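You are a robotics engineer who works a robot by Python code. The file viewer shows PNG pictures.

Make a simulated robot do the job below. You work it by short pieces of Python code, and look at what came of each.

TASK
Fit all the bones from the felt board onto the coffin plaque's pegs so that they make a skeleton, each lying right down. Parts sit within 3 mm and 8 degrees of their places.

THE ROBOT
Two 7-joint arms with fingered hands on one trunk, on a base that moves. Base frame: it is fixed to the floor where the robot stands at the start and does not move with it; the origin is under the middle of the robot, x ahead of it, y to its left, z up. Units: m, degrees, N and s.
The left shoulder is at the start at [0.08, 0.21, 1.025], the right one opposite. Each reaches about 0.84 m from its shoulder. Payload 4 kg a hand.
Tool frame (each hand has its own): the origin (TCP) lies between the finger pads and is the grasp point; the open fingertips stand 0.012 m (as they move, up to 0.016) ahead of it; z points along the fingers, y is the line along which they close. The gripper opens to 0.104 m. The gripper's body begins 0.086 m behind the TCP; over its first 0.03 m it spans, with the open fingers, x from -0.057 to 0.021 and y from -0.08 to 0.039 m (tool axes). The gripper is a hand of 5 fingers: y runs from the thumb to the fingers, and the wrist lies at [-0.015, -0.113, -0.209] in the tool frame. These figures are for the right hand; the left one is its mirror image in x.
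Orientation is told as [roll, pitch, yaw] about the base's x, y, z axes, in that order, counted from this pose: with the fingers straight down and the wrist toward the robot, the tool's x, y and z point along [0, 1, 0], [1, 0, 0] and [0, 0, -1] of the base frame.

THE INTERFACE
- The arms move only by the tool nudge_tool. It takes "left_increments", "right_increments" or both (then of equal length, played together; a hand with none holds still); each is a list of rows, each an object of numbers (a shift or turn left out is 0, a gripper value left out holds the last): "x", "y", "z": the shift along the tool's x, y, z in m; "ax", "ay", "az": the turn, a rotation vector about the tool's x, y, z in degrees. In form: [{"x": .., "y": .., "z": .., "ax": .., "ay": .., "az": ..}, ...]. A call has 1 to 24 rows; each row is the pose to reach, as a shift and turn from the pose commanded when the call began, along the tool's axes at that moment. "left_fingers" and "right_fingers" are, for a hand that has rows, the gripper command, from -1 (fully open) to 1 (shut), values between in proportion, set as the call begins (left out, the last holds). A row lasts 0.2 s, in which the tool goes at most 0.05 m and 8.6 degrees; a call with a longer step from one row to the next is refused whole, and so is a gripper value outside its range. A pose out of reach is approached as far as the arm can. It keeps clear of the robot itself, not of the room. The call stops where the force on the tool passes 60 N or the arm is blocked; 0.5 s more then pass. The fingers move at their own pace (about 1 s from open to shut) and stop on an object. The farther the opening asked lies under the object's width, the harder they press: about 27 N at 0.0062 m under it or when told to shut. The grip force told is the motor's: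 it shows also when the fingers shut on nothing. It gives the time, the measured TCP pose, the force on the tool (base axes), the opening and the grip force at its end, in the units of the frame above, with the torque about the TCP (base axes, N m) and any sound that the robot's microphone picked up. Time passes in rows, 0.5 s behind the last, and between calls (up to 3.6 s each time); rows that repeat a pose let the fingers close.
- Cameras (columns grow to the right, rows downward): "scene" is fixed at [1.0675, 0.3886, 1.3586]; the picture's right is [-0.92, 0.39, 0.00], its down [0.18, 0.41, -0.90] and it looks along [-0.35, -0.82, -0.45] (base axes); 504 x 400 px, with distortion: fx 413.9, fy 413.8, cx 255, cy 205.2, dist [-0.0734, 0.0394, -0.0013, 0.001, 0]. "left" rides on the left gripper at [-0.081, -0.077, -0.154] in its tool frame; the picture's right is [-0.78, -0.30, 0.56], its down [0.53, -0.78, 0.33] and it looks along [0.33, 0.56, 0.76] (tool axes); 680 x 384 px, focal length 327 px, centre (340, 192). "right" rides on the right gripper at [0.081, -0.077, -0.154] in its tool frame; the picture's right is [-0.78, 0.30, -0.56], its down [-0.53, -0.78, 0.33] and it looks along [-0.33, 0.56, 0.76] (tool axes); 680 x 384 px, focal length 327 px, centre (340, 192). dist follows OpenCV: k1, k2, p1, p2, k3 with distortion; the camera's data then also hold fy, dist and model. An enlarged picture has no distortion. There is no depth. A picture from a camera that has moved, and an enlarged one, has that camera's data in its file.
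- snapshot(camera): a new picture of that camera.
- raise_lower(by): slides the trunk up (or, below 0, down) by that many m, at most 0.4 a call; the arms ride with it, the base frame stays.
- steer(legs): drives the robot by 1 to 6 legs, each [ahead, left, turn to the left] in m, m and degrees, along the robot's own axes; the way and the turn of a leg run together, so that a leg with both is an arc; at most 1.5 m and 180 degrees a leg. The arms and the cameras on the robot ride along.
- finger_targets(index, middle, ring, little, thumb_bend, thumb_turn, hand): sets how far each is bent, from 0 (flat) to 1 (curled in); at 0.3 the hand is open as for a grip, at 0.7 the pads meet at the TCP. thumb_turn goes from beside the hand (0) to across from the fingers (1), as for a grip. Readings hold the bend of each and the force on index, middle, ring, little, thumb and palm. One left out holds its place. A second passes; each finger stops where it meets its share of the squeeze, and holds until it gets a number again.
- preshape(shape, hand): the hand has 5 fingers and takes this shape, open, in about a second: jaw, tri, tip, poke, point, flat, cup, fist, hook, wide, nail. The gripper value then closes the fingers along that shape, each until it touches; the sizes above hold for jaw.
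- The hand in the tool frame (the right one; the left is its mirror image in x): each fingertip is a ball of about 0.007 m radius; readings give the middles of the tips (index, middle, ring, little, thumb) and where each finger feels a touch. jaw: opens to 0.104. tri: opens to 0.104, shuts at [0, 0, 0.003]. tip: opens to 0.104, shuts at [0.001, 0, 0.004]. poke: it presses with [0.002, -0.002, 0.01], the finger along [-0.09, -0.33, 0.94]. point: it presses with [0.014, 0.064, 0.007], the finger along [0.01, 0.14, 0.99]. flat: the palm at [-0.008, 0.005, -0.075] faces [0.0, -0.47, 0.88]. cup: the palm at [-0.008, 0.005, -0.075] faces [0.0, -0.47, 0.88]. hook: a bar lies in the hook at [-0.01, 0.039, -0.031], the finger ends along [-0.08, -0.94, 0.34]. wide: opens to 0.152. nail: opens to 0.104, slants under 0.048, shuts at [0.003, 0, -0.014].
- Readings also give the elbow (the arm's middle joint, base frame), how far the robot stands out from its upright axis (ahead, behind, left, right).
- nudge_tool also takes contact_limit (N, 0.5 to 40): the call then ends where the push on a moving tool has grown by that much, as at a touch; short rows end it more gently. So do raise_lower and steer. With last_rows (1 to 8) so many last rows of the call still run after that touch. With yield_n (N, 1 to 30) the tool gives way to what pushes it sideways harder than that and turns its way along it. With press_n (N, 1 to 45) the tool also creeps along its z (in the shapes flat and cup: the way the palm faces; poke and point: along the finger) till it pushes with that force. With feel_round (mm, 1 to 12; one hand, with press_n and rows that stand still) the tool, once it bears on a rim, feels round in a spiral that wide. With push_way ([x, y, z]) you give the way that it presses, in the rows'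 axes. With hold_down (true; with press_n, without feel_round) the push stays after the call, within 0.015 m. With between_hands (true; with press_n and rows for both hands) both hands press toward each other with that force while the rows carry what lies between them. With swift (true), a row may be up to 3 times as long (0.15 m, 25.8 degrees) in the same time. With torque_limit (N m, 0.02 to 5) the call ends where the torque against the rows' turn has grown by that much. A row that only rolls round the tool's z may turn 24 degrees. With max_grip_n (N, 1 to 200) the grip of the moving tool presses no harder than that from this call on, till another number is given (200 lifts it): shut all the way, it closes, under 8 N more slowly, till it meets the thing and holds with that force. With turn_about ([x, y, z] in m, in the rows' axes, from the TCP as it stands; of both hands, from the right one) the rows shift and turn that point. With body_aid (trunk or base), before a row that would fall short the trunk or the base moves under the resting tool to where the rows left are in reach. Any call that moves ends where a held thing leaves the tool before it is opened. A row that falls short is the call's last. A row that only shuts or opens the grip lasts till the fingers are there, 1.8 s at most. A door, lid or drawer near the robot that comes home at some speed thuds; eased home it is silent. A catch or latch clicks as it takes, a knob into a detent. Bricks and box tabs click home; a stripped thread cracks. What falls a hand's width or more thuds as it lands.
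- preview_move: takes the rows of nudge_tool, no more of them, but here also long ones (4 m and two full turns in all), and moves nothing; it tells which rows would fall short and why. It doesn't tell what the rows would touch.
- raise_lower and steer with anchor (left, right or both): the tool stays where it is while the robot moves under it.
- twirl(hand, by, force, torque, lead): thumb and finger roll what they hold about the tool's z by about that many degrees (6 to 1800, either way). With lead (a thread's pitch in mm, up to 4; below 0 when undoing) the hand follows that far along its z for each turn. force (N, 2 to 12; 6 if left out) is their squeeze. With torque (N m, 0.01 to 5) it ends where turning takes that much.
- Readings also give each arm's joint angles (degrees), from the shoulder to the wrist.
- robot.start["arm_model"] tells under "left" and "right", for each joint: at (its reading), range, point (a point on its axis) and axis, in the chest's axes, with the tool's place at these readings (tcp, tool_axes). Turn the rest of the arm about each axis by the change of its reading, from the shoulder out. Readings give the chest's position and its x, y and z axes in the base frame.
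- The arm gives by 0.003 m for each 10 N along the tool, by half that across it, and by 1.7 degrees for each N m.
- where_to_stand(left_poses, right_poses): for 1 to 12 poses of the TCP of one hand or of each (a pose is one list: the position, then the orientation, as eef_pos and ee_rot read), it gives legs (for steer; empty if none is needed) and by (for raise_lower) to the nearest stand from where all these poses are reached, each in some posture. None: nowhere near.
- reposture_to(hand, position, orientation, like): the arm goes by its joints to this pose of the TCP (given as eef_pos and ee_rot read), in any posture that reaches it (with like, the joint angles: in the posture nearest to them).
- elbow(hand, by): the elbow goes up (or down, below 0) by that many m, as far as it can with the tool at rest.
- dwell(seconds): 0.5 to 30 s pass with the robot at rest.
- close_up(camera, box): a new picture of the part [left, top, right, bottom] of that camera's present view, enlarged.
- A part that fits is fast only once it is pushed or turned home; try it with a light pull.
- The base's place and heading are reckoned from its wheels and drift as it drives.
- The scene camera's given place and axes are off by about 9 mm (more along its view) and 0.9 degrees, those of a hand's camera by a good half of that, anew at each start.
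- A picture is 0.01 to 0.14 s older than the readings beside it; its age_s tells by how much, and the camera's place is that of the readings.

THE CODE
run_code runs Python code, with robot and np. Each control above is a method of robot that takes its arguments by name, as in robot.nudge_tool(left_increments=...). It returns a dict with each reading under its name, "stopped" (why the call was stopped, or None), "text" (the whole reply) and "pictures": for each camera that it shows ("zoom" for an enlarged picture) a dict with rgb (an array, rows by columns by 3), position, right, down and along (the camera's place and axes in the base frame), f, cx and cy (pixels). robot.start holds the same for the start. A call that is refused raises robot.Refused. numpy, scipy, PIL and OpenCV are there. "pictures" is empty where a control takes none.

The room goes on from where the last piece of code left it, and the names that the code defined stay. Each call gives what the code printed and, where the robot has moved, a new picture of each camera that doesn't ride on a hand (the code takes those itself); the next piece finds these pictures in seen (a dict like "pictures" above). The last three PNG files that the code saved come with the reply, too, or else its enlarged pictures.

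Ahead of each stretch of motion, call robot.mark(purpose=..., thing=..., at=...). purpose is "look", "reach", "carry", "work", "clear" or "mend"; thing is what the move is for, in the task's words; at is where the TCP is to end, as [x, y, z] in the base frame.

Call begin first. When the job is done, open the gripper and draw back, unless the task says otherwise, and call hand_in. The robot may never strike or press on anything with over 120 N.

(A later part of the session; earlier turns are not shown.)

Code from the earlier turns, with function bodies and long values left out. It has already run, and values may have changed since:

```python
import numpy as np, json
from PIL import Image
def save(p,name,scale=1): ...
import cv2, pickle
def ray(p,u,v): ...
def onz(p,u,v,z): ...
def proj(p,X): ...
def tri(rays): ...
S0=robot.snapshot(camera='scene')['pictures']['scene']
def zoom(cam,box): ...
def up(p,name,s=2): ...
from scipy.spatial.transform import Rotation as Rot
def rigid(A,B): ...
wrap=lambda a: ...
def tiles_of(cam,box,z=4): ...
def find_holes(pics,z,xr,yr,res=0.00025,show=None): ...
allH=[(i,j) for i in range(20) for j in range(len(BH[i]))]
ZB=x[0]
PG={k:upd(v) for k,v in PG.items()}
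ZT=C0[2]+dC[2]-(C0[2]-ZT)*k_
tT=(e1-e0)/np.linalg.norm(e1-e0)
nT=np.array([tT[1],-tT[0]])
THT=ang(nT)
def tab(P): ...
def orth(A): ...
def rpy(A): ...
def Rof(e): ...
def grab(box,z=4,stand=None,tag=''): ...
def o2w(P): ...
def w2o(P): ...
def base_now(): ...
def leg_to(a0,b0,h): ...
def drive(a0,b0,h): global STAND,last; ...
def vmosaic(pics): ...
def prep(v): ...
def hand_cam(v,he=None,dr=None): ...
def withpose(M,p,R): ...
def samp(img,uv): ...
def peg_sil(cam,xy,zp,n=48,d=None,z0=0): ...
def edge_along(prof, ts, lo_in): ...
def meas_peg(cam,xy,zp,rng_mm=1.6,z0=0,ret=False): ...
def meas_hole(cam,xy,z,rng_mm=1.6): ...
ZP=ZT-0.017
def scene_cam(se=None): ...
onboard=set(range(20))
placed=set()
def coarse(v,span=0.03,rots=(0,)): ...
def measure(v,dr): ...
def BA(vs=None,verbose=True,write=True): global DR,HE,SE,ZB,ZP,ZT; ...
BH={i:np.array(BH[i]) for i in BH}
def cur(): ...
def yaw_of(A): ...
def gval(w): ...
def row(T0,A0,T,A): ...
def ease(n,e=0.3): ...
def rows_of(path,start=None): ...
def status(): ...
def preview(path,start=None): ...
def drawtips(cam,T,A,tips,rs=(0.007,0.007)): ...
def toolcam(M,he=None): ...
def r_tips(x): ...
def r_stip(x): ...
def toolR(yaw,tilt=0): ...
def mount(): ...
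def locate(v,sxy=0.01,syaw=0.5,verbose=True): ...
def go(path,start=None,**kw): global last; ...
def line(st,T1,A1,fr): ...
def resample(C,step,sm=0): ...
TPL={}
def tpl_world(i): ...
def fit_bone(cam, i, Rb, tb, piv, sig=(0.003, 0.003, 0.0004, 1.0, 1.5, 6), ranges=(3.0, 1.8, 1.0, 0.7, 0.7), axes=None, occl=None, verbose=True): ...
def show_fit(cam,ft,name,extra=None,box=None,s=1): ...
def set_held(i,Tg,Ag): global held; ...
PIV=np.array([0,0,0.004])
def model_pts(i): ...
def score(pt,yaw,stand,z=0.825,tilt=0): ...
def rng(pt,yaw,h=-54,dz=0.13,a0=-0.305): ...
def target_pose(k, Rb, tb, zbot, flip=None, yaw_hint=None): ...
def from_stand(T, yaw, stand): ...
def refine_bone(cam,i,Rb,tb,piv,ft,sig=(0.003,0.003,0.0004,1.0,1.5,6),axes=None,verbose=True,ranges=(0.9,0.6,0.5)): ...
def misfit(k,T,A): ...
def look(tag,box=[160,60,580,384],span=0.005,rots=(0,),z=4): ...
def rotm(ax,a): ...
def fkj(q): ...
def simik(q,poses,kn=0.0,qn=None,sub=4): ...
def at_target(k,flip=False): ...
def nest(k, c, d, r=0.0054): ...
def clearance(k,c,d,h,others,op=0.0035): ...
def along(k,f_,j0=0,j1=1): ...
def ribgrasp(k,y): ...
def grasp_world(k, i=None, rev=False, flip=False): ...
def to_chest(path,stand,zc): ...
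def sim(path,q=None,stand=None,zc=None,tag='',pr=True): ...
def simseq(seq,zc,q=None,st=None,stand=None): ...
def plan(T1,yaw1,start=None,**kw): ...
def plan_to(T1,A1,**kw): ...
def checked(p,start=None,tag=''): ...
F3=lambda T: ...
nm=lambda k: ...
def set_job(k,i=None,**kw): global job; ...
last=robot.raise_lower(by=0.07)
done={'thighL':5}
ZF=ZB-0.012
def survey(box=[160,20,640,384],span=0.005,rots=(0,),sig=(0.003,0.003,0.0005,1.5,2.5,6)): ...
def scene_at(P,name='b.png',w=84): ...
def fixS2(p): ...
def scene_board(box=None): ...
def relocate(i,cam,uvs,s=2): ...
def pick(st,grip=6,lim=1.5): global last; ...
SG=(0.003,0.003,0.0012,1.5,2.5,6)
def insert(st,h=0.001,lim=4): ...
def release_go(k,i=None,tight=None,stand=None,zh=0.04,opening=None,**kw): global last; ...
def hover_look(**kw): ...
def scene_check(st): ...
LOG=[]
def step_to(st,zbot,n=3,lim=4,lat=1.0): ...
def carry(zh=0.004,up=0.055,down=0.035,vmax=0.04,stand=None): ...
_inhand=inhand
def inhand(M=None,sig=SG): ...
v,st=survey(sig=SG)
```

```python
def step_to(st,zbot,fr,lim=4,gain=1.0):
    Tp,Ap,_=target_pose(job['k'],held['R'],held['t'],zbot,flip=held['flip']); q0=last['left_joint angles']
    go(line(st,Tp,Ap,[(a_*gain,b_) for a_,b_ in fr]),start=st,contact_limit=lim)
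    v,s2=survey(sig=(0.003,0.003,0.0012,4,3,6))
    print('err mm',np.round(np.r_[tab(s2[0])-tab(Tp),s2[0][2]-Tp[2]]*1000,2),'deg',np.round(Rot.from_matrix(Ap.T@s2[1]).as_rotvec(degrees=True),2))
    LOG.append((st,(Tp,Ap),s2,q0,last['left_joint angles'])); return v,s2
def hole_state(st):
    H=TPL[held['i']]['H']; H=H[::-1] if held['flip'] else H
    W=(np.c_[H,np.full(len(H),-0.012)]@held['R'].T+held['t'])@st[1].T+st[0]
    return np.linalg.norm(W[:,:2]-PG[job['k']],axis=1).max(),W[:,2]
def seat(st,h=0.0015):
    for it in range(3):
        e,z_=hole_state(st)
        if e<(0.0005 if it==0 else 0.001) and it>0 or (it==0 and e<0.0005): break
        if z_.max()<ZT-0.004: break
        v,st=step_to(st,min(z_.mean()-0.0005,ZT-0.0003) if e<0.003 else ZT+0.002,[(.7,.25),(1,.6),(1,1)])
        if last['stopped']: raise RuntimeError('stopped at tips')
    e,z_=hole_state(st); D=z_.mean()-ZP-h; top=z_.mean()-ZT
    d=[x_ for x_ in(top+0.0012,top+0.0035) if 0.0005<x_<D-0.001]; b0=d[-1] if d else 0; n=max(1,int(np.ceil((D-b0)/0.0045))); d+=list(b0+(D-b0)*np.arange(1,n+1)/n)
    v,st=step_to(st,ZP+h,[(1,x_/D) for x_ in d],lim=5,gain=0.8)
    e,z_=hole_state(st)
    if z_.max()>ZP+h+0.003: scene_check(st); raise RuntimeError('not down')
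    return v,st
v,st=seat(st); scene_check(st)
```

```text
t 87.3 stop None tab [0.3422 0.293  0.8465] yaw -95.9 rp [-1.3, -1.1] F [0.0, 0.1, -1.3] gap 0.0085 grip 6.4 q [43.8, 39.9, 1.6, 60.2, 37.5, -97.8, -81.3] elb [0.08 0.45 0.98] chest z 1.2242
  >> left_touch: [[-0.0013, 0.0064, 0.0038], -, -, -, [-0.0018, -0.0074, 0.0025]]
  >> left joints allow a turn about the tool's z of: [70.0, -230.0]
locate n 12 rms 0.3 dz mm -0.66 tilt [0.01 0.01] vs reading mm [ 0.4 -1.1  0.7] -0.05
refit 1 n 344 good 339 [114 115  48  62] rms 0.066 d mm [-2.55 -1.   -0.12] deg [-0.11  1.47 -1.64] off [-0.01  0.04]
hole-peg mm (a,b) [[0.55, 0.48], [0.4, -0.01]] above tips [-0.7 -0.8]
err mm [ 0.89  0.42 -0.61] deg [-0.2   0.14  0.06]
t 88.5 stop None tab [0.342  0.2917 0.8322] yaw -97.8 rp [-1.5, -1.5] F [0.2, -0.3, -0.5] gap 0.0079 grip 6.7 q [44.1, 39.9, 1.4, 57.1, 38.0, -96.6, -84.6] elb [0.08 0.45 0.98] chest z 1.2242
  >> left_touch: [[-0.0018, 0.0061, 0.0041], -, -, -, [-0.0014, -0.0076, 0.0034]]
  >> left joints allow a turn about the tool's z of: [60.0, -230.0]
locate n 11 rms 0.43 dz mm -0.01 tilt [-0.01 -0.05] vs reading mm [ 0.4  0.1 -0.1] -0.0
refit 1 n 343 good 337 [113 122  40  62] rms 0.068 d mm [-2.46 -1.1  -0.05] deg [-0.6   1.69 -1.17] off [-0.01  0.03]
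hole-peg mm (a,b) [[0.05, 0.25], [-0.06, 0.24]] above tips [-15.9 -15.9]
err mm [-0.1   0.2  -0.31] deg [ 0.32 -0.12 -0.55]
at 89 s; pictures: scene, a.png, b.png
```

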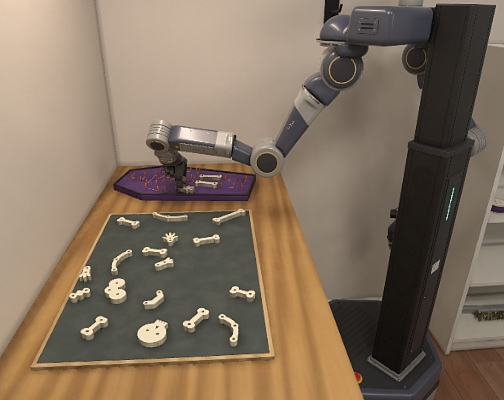

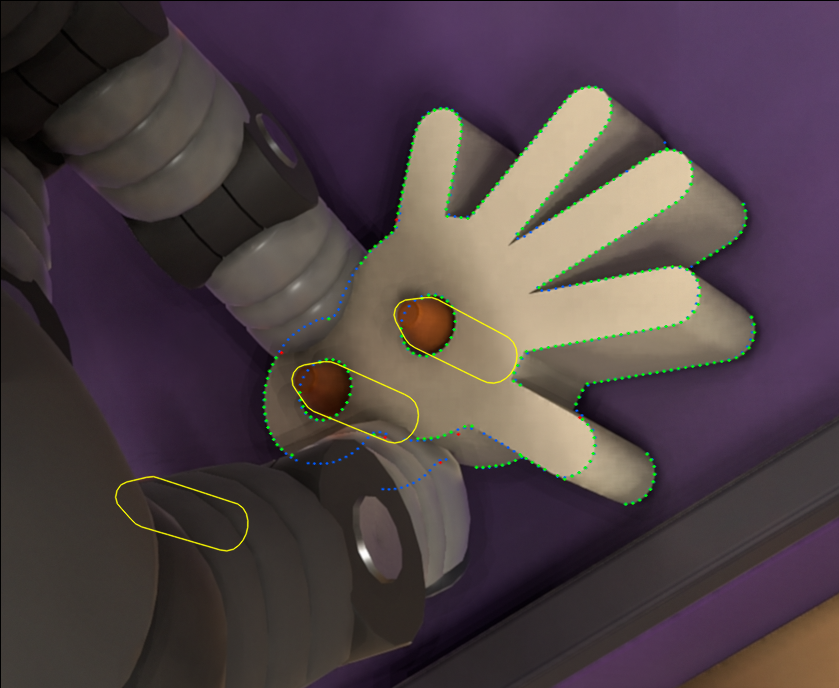

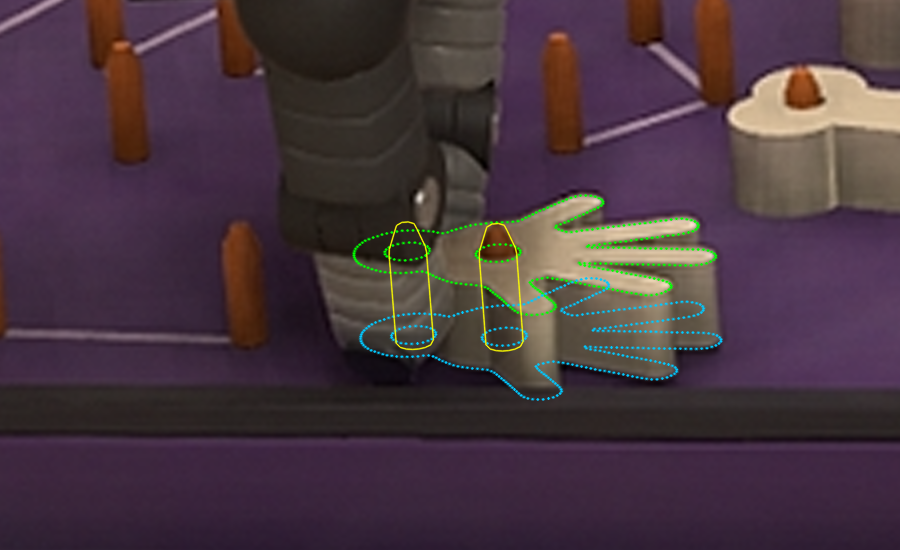

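```python
def seat(st,h=0.0015,g0=0.7):
    for it in range(3):
        e,z_=hole_state(st)
        if e<(0.0005 if it==0 else 0.001): break
        if z_.max()<ZT-0.004: break
        v,st=step_to(st,min(z_.mean()-0.0005,ZT-0.0003) if e<0.003 else ZT+0.002,[(.7,.25),(1,.6),(1,1)],gain=g0 if(it==0 and e<0.003) else 0.9)
        if last['stopped']: raise RuntimeError('stopped at tips')
    e,z_=hole_state(st); D=z_.mean()-ZP-h; top=z_.mean()-ZT
    d=[x_ for x_ in(top+0.0012,top+0.0035) if 0.0005<x_<D-0.001]; b0=d[-1] if d else 0; n=max(1,int(np.ceil((D-b0)/0.0045))); d+=list(b0+(D-b0)*np.arange(1,n+1)/n)
    v,st=step_to(st,ZP+h,[(1,x_/D) for x_ in d],lim=5,gain=0.8)
    e,z_=hole_state(st)
    if z_.max()>ZP+h+0.003: scene_check(st); raise RuntimeError('not down')
    return v,st
def status():
    T,A=cur(); print('t',last['clock'],'tab',np.round(np.r_[tab(T),T[2]],4),'yaw',round(wrap(yaw_of(A)-THT),1),'F',last['left_ft_force'],'gap',last['left_finger_gap'],'grip',last['left_grasp_force'],'elb',np.round(np.r_[tab(o2w(last['left_elbow'])),last['left_elbow'][2]],2),'STOP '+last['stopped'][:70] if last['stopped'] else '')
    keys=set(l.split(':')[0] for l in robot.start['text'].split('\n'))|{'left_mean force','right_mean force',"left joints allow a turn about the tool's z of",'left_touch'}
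    for l in last['text'].split('\n'):
        if l.split(':')[0] not in keys and not l.startswith('stopped'): print('  >>',l)
def plaque_pic(name='c.png'):
    M=vmosaic([zoom('scene',[x0,150,x0+82,214]) for x0 in (104,143,182)]); Image.fromarray(M['rgb'][40:330]).resize((int(M['rgb'].shape[1]*1.7),int(290*1.7)),Image.LANCZOS).save(name); return withpose(M,*scene_cam())
release_go('farmL',opening=0.022); v,st=hover_look(); plaque_pic()
tc,f=pick(st); carry(); v,st=survey(sig=SG); scene_check(st)
```

```text
job farmL 2 pick [0.178 0.828] 63 place [0.381 0.288] -99 w 8.6
               n27 err 0/0 elbclr 0.123 elb b 0.45 end elb [-0.03  0.49  0.93] minmarg 12 j6 endmarg 34 q [73, 15, 37, 99, -12, -72, 4]
t 96.2 tab [0.179  0.8272 0.8479] yaw 63.6 F [1.0, -1.1, -0.3] gap 0.0205 grip 0.0 elb [-0.03  0.49  0.93] 
locate n 6 rms 0.17 dz mm 0.14 tilt [-0.02  0.03] vs reading mm [ 0.1 -0.4  1.1] -0.12
to go (tool mm) [ 1.4 -0.6 27.1]
t 98.4 tab [0.1788 0.8284 0.822 ] yaw 63.5 F [-0.1, -0.5, 1.1] gap 0.0205 grip 0.1 elb [-0.04  0.49  0.93] STOP stopped in row 7 (left hand): the force on the tool changed by as much
[0.1, 0.1, 0.1, 0.1, 1.3, 0.0]
t 99.9 tab [0.1785 0.8286 0.8219] yaw 63.6 F [-0.1, -1.4, 1.0] gap 0.0016 grip 6.3 elb [-0.04  0.49  0.93] 
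refit 2 n 188 good 186 [57 59 32 38] rms 0.072 d mm [ 0.45 -2.67  0.72] deg [ 0.41 -0.34  5.24] off [-0.04 -0.13]
               n26 err 0/0 elbclr 0.123 elb b 0.45 end elb [0.11 0.45 1.  ] minmarg 18 j6 endmarg 23 q [44, 46, 1, 51, 39, -92, -82]
t 106.7 tab [0.3787 0.2843 0.8508] yaw -93.7 F [0.7, 1.6, 0.5] gap 0.0015 grip 5.7 elb [0.11 0.44 1.  ] 
locate n 17 rms 0.66 dz mm 0.97 tilt [-0.03 -0.01] vs reading mm [-0.   0.4  0.4] -0.01
refit 2 n 179 good 176 [62 43 28 43] rms 0.082 d mm [ 0.01 -2.37  1.23] deg [ 0.21 -0.82  0.89] off [ 0.   -0.07]
hole-peg mm (a,b) [[-2.28, 0.39], [-2.59, -2.16]] above tips [1.6 2. ]
at 107 s; pictures: scene, c.png, a.png, b.png
```

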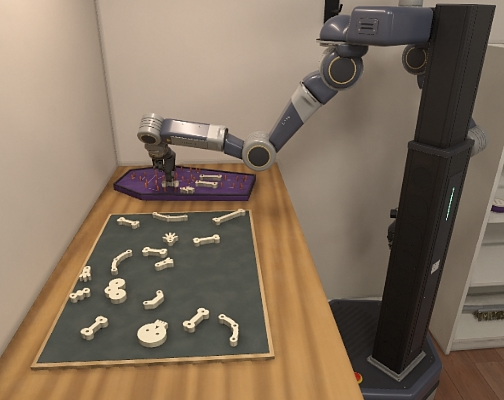

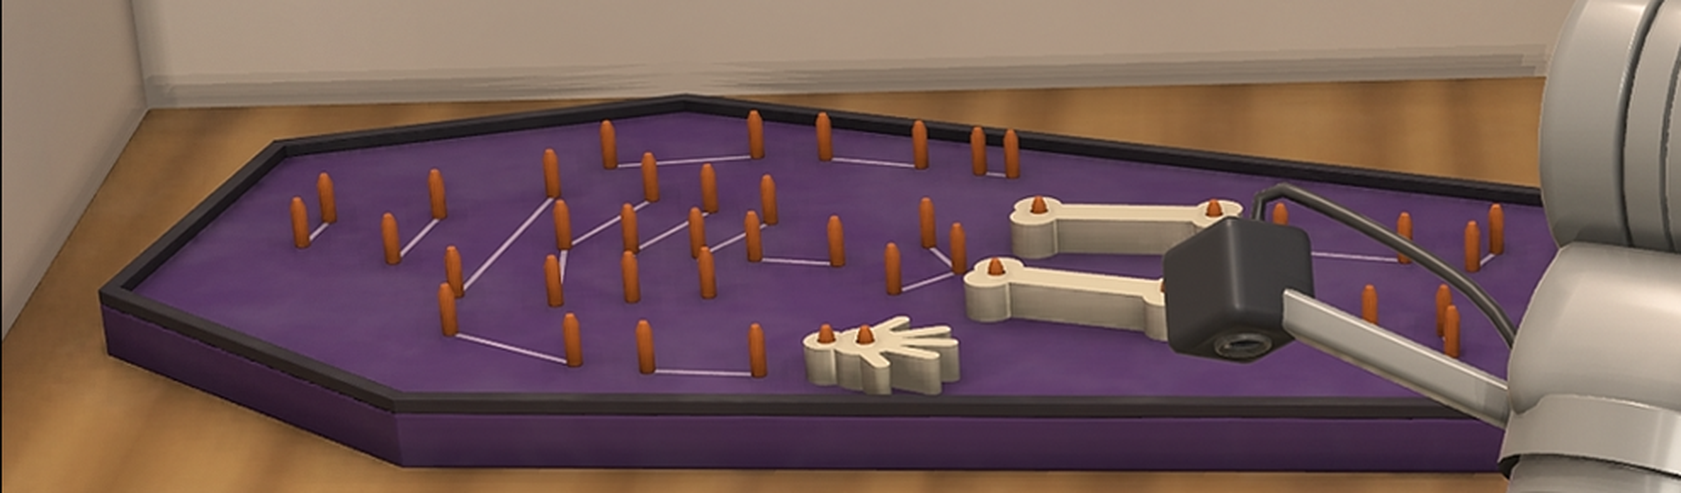

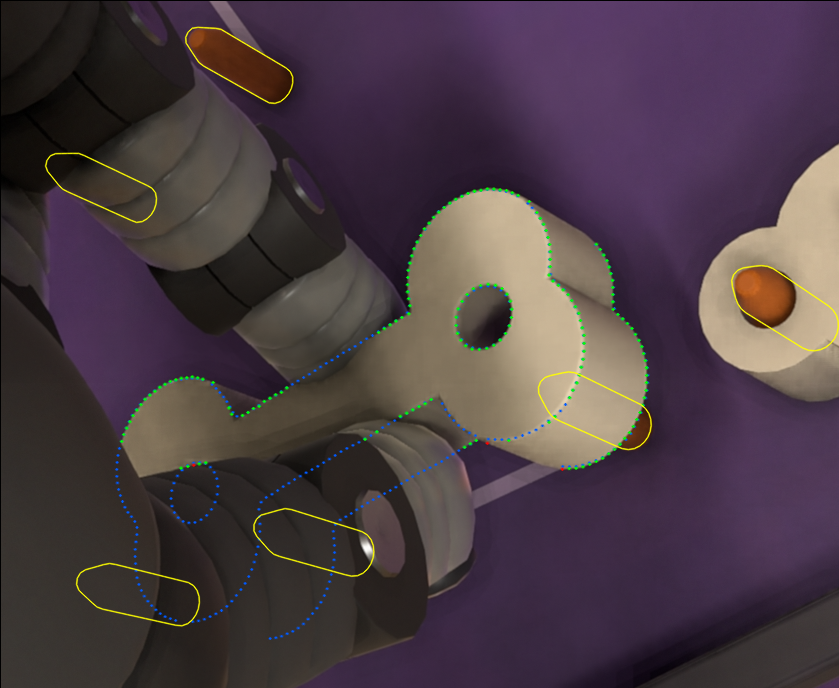

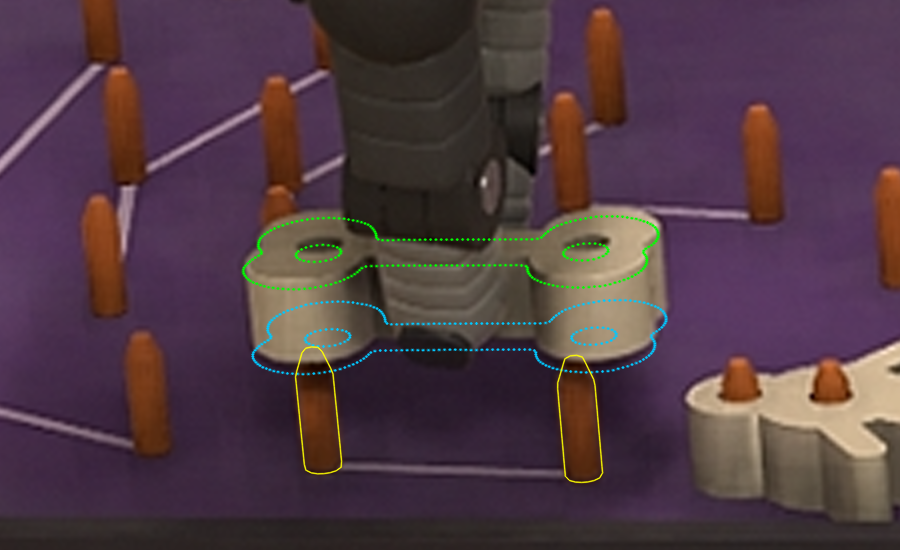

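```python
def scene_depth(st,Rh,th):
    Rb=st[1]@Rh; tb=st[1]@th+st[0]; c=proj(fixS2(S0),tb)
    zs=withpose(zoom('scene',[c[0]-41,c[1]-32,c[0]+41,c[1]+32]),*scene_cam())
    P,N,ish=model_pts(held['i']); o_=(zs['position']-tb)@Rb; vd=o_[:2]/np.linalg.norm(o_[:2]); fb=(N@vd>0.1)&(ish==0)
    P3=np.vstack([np.c_[P,np.zeros(len(P))],np.c_[P[fb],np.full(fb.sum(),-0.012)]]); N3=np.c_[np.vstack([N,N[fb]]),np.zeros(len(P3))]
    T3=np.c_[-N3[:,1],N3[:,0],N3[:,2]]; W=P3@Rb.T+tb; tg=proj(zs,W+T3@Rb.T*0.0003)-proj(zs,W); nr=np.c_[tg[:,1],-tg[:,0]]; nr/=np.linalg.norm(nr,axis=1)[:,None]
    img=cv2.GaussianBlur(zs['rgb'].astype(np.float32),(0,0),0.6); rd=th-mount()[0]; rd=rd/rd[2]; lam=np.arange(-3,3.01,0.1)/1000; sc=[]
    for l in lam:
        uv=proj(zs,W+st[1]@rd*l)[:,None]; a_=samp(img,uv+0.8*nr[:,None])[:,0]; b_=samp(img,uv-0.8*nr[:,None])[:,0]
        sc.append(np.minimum(np.linalg.norm(a_-b_,axis=1),50).mean())
    sc=np.array(sc); w=np.clip(sc-(sc.max()-0.25*(sc.max()-np.median(sc))),0,None); j=sc.argmax(); w*=np.abs(lam-lam[j])<0.0008
    return (w*lam).sum()/w.sum(),sc.max()/np.median(sc),rd
SG=(0.003,0.003,0.0003,2.5,2.5,6)
def inhand(M=None,sig=None): return _inhand(M,SG)
def survey(box=[160,20,640,384],span=0.005,rots=(0,),sig=None):
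    v,st=look('over '+job['k']+' pegs',box=box,span=span,rots=rots)
    M=vmosaic(tiles_of('left',held['box'],6)); tc,f=inhand(M)
    l,q,rd=scene_depth(st,held['R'],held['t']); print('scene depth mm',round(l*1000,2),'q',round(q,2))
    if q>1.25 and 0.0003<abs(l)<0.0025:
        held['t0']=held['t0']+rd*(0.8*l+f['x'][2]); tc,f=inhand(M)
    misfit(job['k'],*st)
    cam=withpose(tc,*v['cam']); ex=[(peg_sil(cam,q,ZP)[0],(255,255,0)) for k in PG for q in PG[k] if np.linalg.norm(q-st[0][:2])<0.07]
    show_fit(tc,f,'a.png',extra=ex); return v,st
v,st=survey(); scene_check(st)
```

```text
locate n 17 rms 0.62 dz mm 0.97 tilt [-0.03 -0.  ] vs reading mm [-0.   0.3  0.4] -0.02
refit 2 n 185 good 178 [63 43 29 43] rms 0.095 d mm [-0.42 -2.86  0.24] deg [ 0.34 -0.98  0.98] off [-0.06 -0.06]
scene depth mm -0.7 q 2.06
refit 2 n 187 good 179 [63 43 29 44] rms 0.102 d mm [-0.38 -2.86  0.25] deg [ 0.41 -0.95  0.96] off [-0.08 -0.06]
hole-peg mm (a,b) [[-2.8, 1.11], [-3.11, -1.38]] above tips [2.8 3.3]
at 107 s; pictures: a.png, b.png
```

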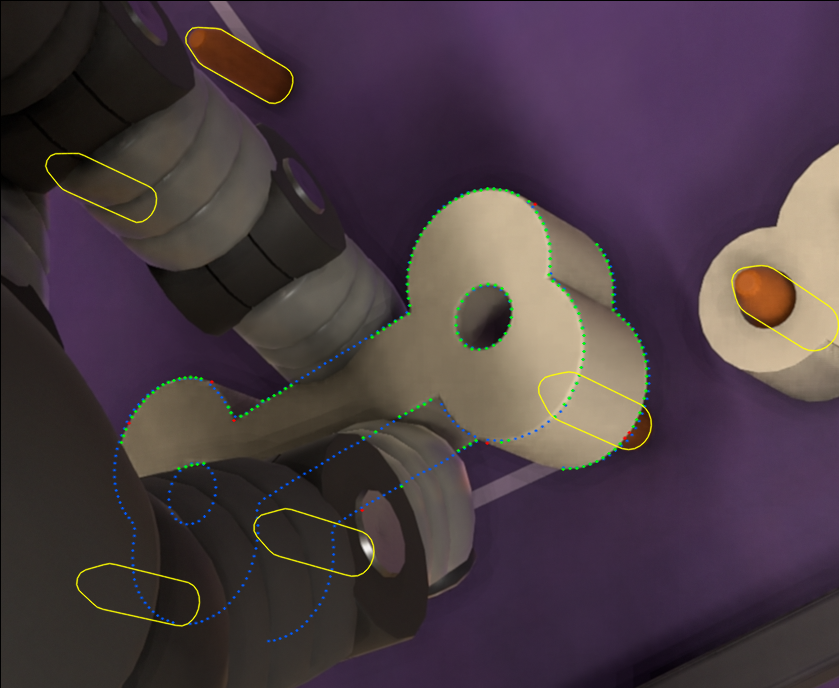

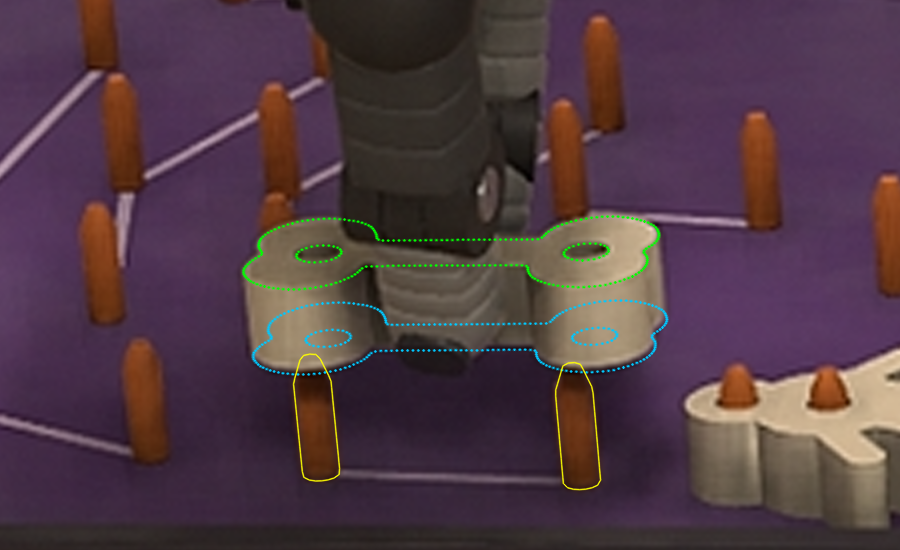

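```python
FK_='left fingertips at the last pose, as now bent (base frame)'
def checked(p,start=None,tag='',fix=True):
    sim(p,tag=tag); sub=p if len(p)<=24 else p[(len(p)-1)%2::2]
    r=robot.preview_move(left_increments=rows_of(sub,start))
    if 'every row is in reach' not in r['text']: print(r['text']); raise RuntimeError('short')
    if not fix: return p
    Tc=(o2w(np.array(r[FK_]))-np.array(last['left_fingertips'])@p[-1][1].T).mean(0); e=p[-1][0]-Tc; print('aim fix mm',np.round(np.r_[e[:2]@nT,e[:2]@tT,e[2]]*1000,1))
    if np.linalg.norm(e)>0.008: return p
    s=np.cumsum([np.linalg.norm(p[j][0][:2]-p[max(0,j-1)][0][:2]) for j in range(len(p))]); s=s/max(s[-1],1e-6)
    return [(T+e*f_,A) for (T,A),f_ in zip(p,s)]
def release_go(k,i=None,tight=None,stand=None,zh=0.04,opening=None,**kw):
    global last
    pj=job; placed.add(pj['k']); done[pj['k']]=pj['i']; T0,A0_=cur()
    set_job(k,i,**kw); op=opening or job['w']+0.014
    T1,y1=np.r_[job['pk'],ZF+zh],job['py']
    if stand: T1,y1=from_stand(np.r_[job['pk'],ZF+0.065],y1,stand)
    zc=max(T0[2]+0.012,ZT+0.016); s1=(np.r_[T0[:2],zc],A0_); ups=[(T0,A0_),(T0,A0_),(T0+[0,0,0.005],A0_),s1]
    dn=0.045 if not stand else 0.01
    p=checked(ups+plan(T1,y1,up=0.04,down=dn,start=s1))
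    if tight is None and not(pj['w']+0.006<=op<=pj['w']+0.03): tight=0.008
    if tight is not None:
        robot.mark(purpose='clear',thing=nm(pj['k']),at=F3(s1[0]))
        go(ups,left_fingers=gval(pj['w']+tight))
        if last['stopped']: raise RuntimeError('stopped')
        robot.mark(purpose='reach',thing=nm(k),at=F3(np.r_[job['pk'],ZF+0.012])); go(checked(plan(T1,y1,up=0.04,down=dn)),left_fingers=gval(op))
    else:
        robot.mark(purpose='reach',thing=nm(k),at=F3(np.r_[job['pk'],ZF+0.012])); go(p,left_fingers=gval(op))
    if last['stopped']: raise RuntimeError('stopped')
def carry(zh=0.0045,up=0.055,down=0.035,vmax=0.04,stand=None):
    Rn=Rot.from_rotvec(np.radians([0,0,0.7])).as_matrix()@held['R0']; tn=Rn@held['R'].T@(held['t']-PIV)+PIV
    Tp,Ap,fl=target_pose(job['k'],Rn,tn,ZT+zh,flip=job['kw'].get('flip',False)); held['flip']=fl
    robot.mark(purpose='carry',thing=nm(job['k'])+' to its pegs',at=F3(Tp-[0,0,zh+0.016]))
    T0,A0_=cur(); s1=(T0+[0,0,0.012],A0_)
    if stand:
        T1,y1=from_stand(Tp+[0,0,0.03],yaw_of(Ap),stand); p=[(T0+[0,0,0.004],A0_),s1]+plan(T1,y1,up=up-0.012,start=s1,vmax=vmax)
    else: p=[(T0+[0,0,0.004],A0_),s1]+plan_to(Tp+[0,0,0.008],Ap,up=up-0.012,down=down,start=s1,vmax=vmax)+[(Tp+[0,0,0.003],Ap),(Tp,Ap)]
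    go(checked(p))
    if last['stopped']: raise RuntimeError('stopped')
v,st=seat(st); scene_check(st)
```

```text
t 107.5 tab [0.3793 0.2851 0.8499] yaw -97.7 F [0.2, 0.7, 0.4] gap 0.0012 grip 6.1 elb [0.11 0.44 1.01] 
locate n 15 rms 0.61 dz mm 0.62 tilt [-0.02  0.06] vs reading mm [ 1.2 -0.5  0.9] 0.09
refit 2 n 188 good 173 [58 43 27 45] rms 0.098 d mm [-0.04 -2.17  0.26] deg [ 1.24 -0.42  0.1 ] off [-0.09 -0.07]
scene depth mm -0.12 q 2.19
hole-peg mm (a,b) [[-0.21, -0.06], [-0.32, -0.73]] above tips [2.9 2.6]
err mm [-0.58  0.22  0.68] deg [ 0.06  0.   -0.23]
t 108.9 tab [0.3811 0.2858 0.8323] yaw -98.4 F [-0.9, 1.7, -0.2] gap 0.0015 grip 5.6 elb [0.11 0.45 1.01] 
locate n 12 rms 0.31 dz mm 0.14 tilt [0.04 0.03] vs reading mm [ 0.  -0.5  1.1] -0.02
refit 2 n 193 good 184 [62 51 27 44] rms 0.091 d mm [-0.19 -2.33  0.23] deg [ 0.71 -0.56  0.48] off [-0.09 -0.11]
scene depth mm -0.16 q 1.92
hole-peg mm (a,b) [[0.11, -0.11], [0.11, -0.04]] above tips [-14.8 -14.7]
err mm [ 0.26 -0.21  0.75] deg [ 0.05  0.04 -0.28]
at 109 s; pictures: scene, a.png, b.png
```

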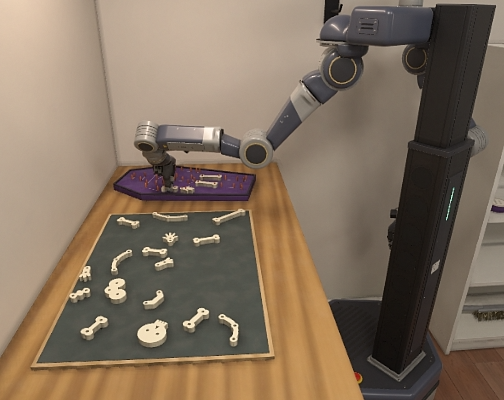

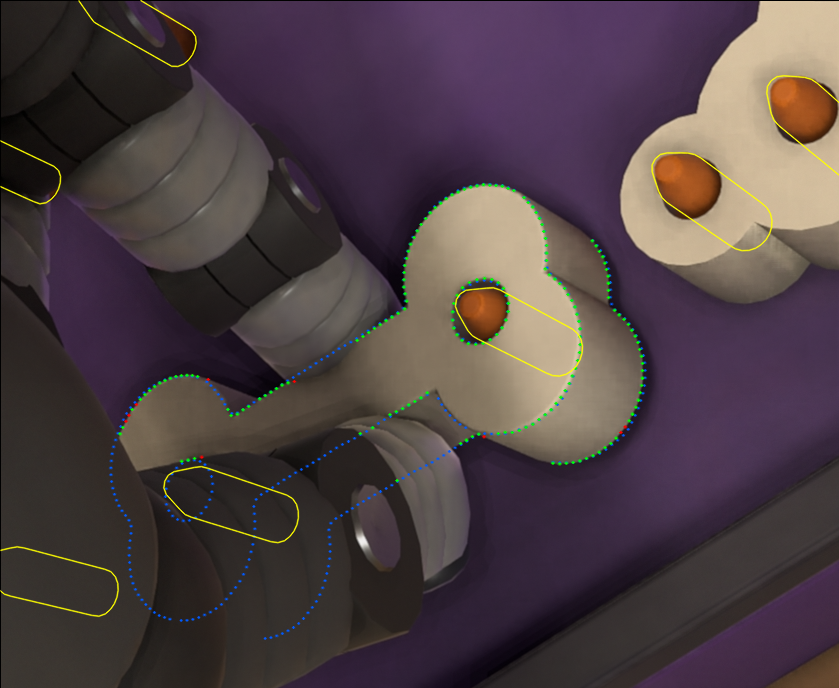

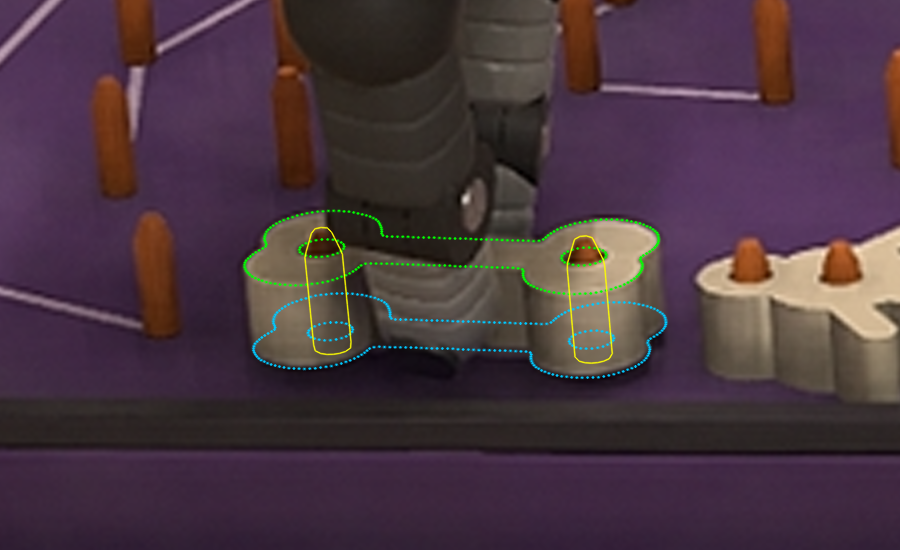

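```python
release_go('footR',tight=0.007); v,st=hover_look(); plaque_pic()
tc,f=pick(st); carry(); v,st=survey(); scene_check(st)
```

```text
job footR 10 pick [0.357 0.706] -58 place [0.134 0.212] -31 w 15.0
               n19 err 0/0 elbclr 0.179 elb b 0.45 end elb [0.09 0.61 1.02] minmarg 6 j6 endmarg 15 q [89, 51, 12, 42, 29, -100, -98]
aim fix mm [0.4 0.1 1.5]
t 111.1 tab [0.3817 0.2847 0.8519] yaw -98.4 F [-0.1, -1.0, 0.4] gap 0.0176 grip 0.0 elb [0.11 0.44 1.01] 
               n15 err 0/0 elbclr 0.179 elb b 0.45 end elb [0.09 0.61 1.02] minmarg 6 j6 endmarg 15 q [89, 51, 12, 42, 29, -100, -98]
aim fix mm [ 1.  -1.6  0.2]
t 114.6 tab [0.3584 0.7054 0.8508] yaw -57.8 F [0.1, 0.2, -0.2] gap 0.0289 grip 0.1 elb [0.09 0.61 1.02] 
locate n 10 rms 0.6 dz mm -0.07 tilt [-0.   -0.01] vs reading mm [-0.7  0.1 -0.5] -0.09
to go (tool mm) [-0.2 -2.5 28.4]
t 116.7 tab [0.3559 0.7067 0.8215] yaw -57.8 F [-1.1, 0.5, 0.2] gap 0.03 grip 0.0 elb [0.09 0.61 1.02] STOP stopped in row 7 (left hand): the force on the tool changed by as much
[0.0, 0.0, 0.0, 0.1, 0.1, 0.1]
t 118.0 tab [0.3558 0.7067 0.8212] yaw -57.8 F [0.5, 0.1, 0.7] gap 0.0131 grip 6.7 elb [0.09 0.61 1.02] 
refit 10 n 199 good 193 [49 63 33 48] rms 0.081 d mm [ 0.41 -1.95  0.15] deg [-2.56 -0.47  0.96] off [-0.01 -0.07]
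               n22 err 0/0 elbclr 0.122 elb b 0.48 end elb [-0.12  0.5   0.92] minmarg 8 j6 endmarg 31 q [27, -4, -29, 116, -18, -77, 24]
aim fix mm [-0.3 -0.2  0.6]
t 120.9 tab [0.2495 0.4697 0.8846] yaw -44.3 F [0.3, 0.7, 0.7] gap 0.0009 grip 0.1 elb [-0.06  0.47  0.93] STOP stopped in row 13 (left hand): the held thing left the tool; the comma
Traceback (most recent call last):
  File "code59", line 3, in <module>
    tc,f=pick(st); carry(); v,st=survey(); scene_check(st)
                   ~~~~~^^
  File "code58", line 39, in carry
    if last['stopped']: raise RuntimeError('stopped')
                        ^^^^^^^^^^^^^^^^^^^^^^^^^^^^^
RuntimeError: stopped
at 121 s; pictures: scene, c.png, a.png
```

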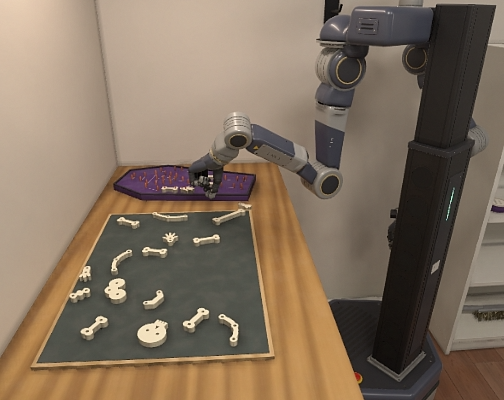

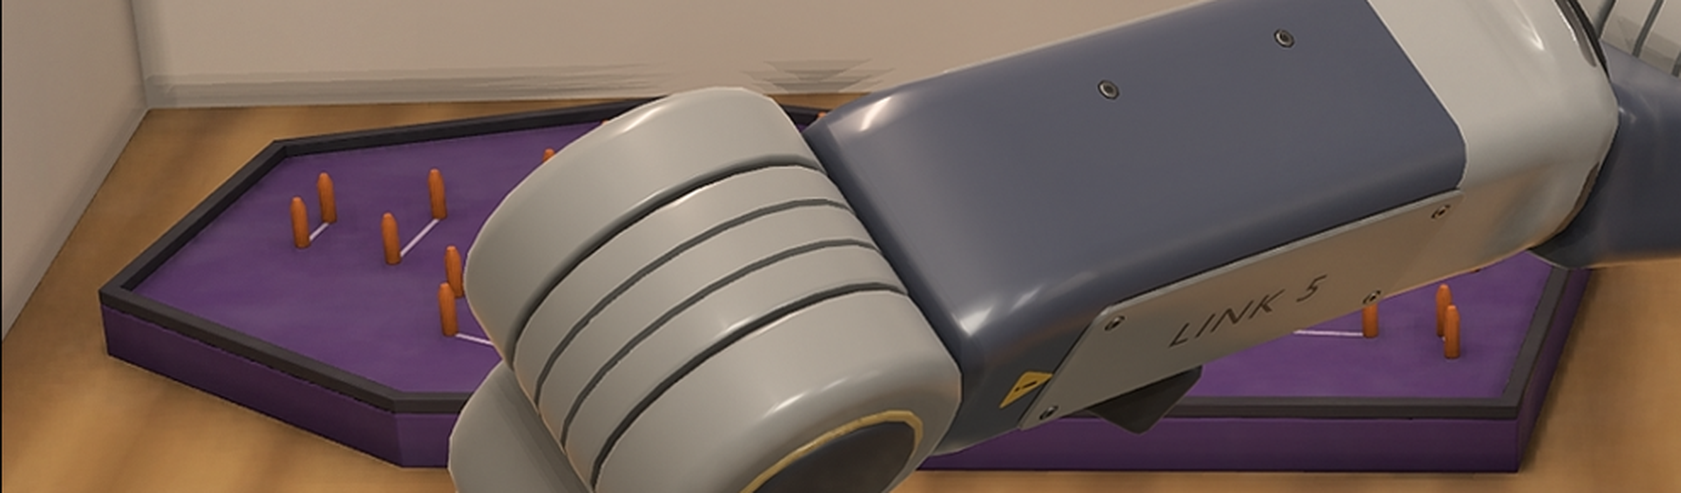

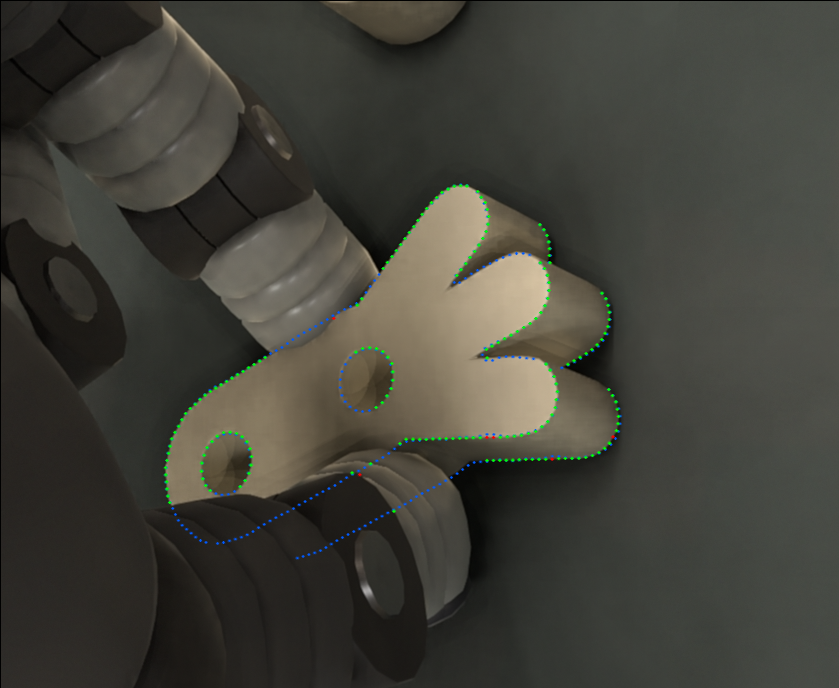

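```python
up(zoom('scene',[200,180,284,246]),'a.png')
F=robot.snapshot(camera='left')['pictures']['left']; save(F,'b.png',1.5)
cb=scene_board(); Hs=find_holes([cb],ZB,(0.6,1.2),(-0.8,-0.1))
Hm=np.array([BH[i][j] for i,j in allH if i in onboard]); D=np.linalg.norm(Hs[:,None,:2]-Hm[None],axis=2)
print('unmatched',np.round(tab(Hs[D.min(1)>0.001,:2]),4),'missing',[(i,j) for (i,j),d_ in zip([a_ for a_ in allH if a_[0] in onboard],D.min(0)) if d_>0.001])
print(last['text'])
```

```text
unmatched [[0.1467 0.4134]
 [0.1594 0.4025]] missing []
clock: 120.9
left_eef_pos: [0.7695, -0.62, 0.8846]
left_ee_rot: [0.1, -2.1, -62.7]
left_ft_force: [0.3, 0.7, 0.7]
left_torque: [-0.03, 0.01, 0.02]
left_finger_gap: 0.0009
left_grasp_force: 0.1
left_shape: tip
left_bend: [0.7, 0.93, 0.96, 0.97, 0.69, 1.0]
left_finger forces: [0.0, 0.1, 0.0, 0.0, 0.0, 0.0]
left_fingertips: [[0.0002, 0.0058, 0.0039], [0.0097, -0.0041, -0.0478], [0.0249, -0.0074, -0.0555], [0.0359, -0.0093, -0.0621], [-0.0003, -0.0083, 0.0032]]
left_joint angles: [61.1, 8.6, 11.3, 111.3, 33.1, -98.5, -52.5]
left_elbow: [0.4733, -0.5169, 0.9263]
right_eef_pos: [-0.0204, -0.6499, 0.5077]
right_ee_rot: [-7.6, 26.2, -80.0]
right_ft_force: [0.2, 0.0, 0.6]
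right_torque: [0.0, 0.0, -0.03]
right_finger_gap: 0.1037
right_grasp_force: 0.1
right_shape: jaw
right_bend: [0.3, 0.3, 0.3, 0.3, 0.3, 0.97]
right_finger forces: [0.1, 0.0, 0.0, 0.0, 0.0, 0.0]
right_fingertips: [[0.0054, 0.058, 0.0033], [-0.0113, 0.0593, 0.0043], [-0.0281, 0.059, -0.0005], [-0.0433, 0.057, -0.0192], [-0.0003, -0.0589, 0.0026]]
right_joint angles: [-5.0, -34.9, 12.5, 65.2, 1.4, -20.5, -1.4]
right_elbow: [-0.0192, -0.4662, 0.9897]
left joints allow a turn about the tool's z of: [180.0, -120.0]
trunk travel left (down, up): [-0.6, 0.24]
robot x, y, heading: [0.2265, -0.4995, -71.3]
stands out: [0.328, 0.27, 0.541, 0.34]
chest position: [0.2259, -0.4965, 1.2231]
chest axes: [[0.3167, -0.9485, -0.0003], [0.9485, 0.3167, -0.0017], [0.0017, 0.0002, 1.0]]
stopped in row 13 (left hand): the held thing left the tool; the commanded pose is now the measured one
at 121 s; pictures: a.png, b.png
```

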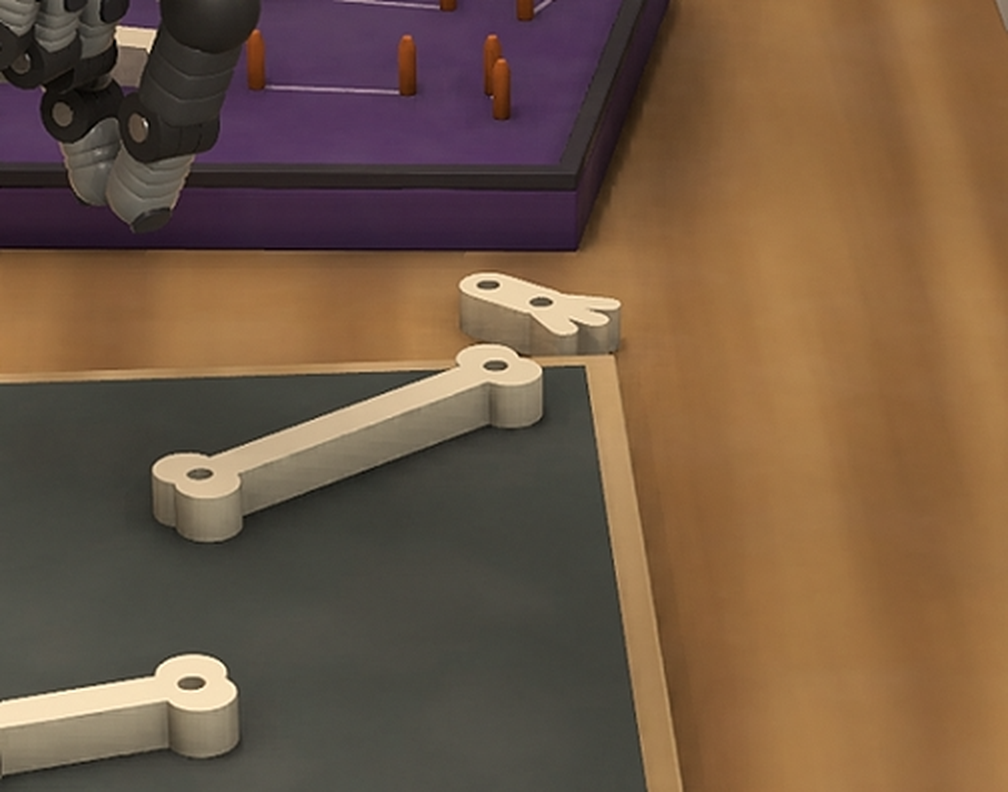

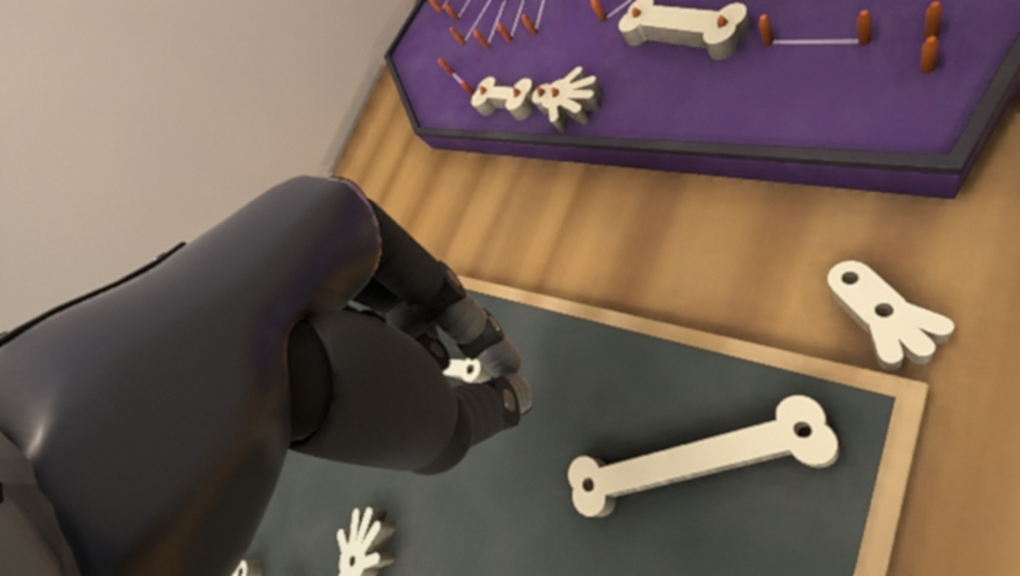

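```python
tcf=tc
f1=fit_bone(tcf,10,held['R0'],held['t0'],PIV,verbose=False); ff=refine_bone(tcf,10,held['R0'],held['t0'],PIV,f1,sig=(.003,.003,.004,4,4,6))
Image.fromarray(np.clip((tcf['rgb'][180:688,130:640]/255.)**0.6*255,0,255).astype(np.uint8)).resize((1020,1016),Image.LANCZOS).save('a.png')
v,st=look('after drop',box=[260,0,680,384])
ch=withpose(vmosaic(tiles_of('left',[535,160,650,255],6)),*v['cam']); zs=withpose(zoom('scene',[200,180,284,246]),*scene_cam())
cf=withpose(F,*v['cam'])
X=[tri([ray(zs,(u+.5)/2-.5,(w_+.5)/2-.5),ray(cf,(u2+.5)/1.5-.5,(w2+.5)/1.5-.5)]) for (u,w_),(u2,w2) in(((487,285),(850,277)),((540,302),(884,310)))]
print(X,ZB)
zt=np.mean([x_[0][2] for x_ in X]); R,t,_=rigid(TPL[10]['H'],np.array([x_[0][:2] for x_ in X])); Rb=np.eye(3);Rb[:2,:2]=R; tb=np.r_[t,zt]
f1=fit_bone(ch,10,Rb,tb,tb,sig=(.003,.003,.0003,1,1,6)); f2=refine_bone(ch,10,Rb,tb,tb,f1,sig=(.003,.003,.0003,2,2,6)); show_fit(ch,f2,'b.png')
Hf=np.c_[TPL[10]['H'],np.zeros(2)]@f2['R'].T+f2['t']; print(tab(Hf),Hf[:,2])
print('board edge',tab(onz(cf,500,224,ZF)),tab(onz(cf,617,255,ZF)))
```

```text
refit 10 n 202 good 194 [50 63 33 48] rms 0.077 d mm [ 0.69 -1.67  0.69] deg [-2.55 -0.3   0.89] off [ 0.03 -0.07]
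locate n 15 rms 0.45 dz mm -0.74 tilt [-0.03 -0.05] vs reading mm [-0.6 -1.   1.3] -0.03
[(array([ 0.65077372, -0.68023705,  0.8124186 ]), [np.float64(1.0835112587774685e-06), np.float64(1.0835112587167528e-06)]), (array([ 0.64218932, -0.6652215 ,  0.81265849]), [np.float64(7.429683388150979e-05), np.float64(7.429683388170684e-05)])] 0.821604217177497
fit 10 n 244 good 242 rms 0.074 d mm [ 0.02  0.35 -0.03] deg [ 0.86 -0.75  1.09] off [-0.03 -0.07]
refit 10 n 300 good 295 [85 90 48 72] rms 0.067 d mm [ 0.02  0.34 -0.07] deg [ 0.43 -0.38  1.12] off [-0.04 -0.06]
[[0.15881355 0.38414364]
 [0.145814   0.39524087]] [0.81243709 0.81249023]
board edge [0.18861289 0.41533412] [0.12980337 0.41824181]
at 121 s; pictures: a.png, b.png
```

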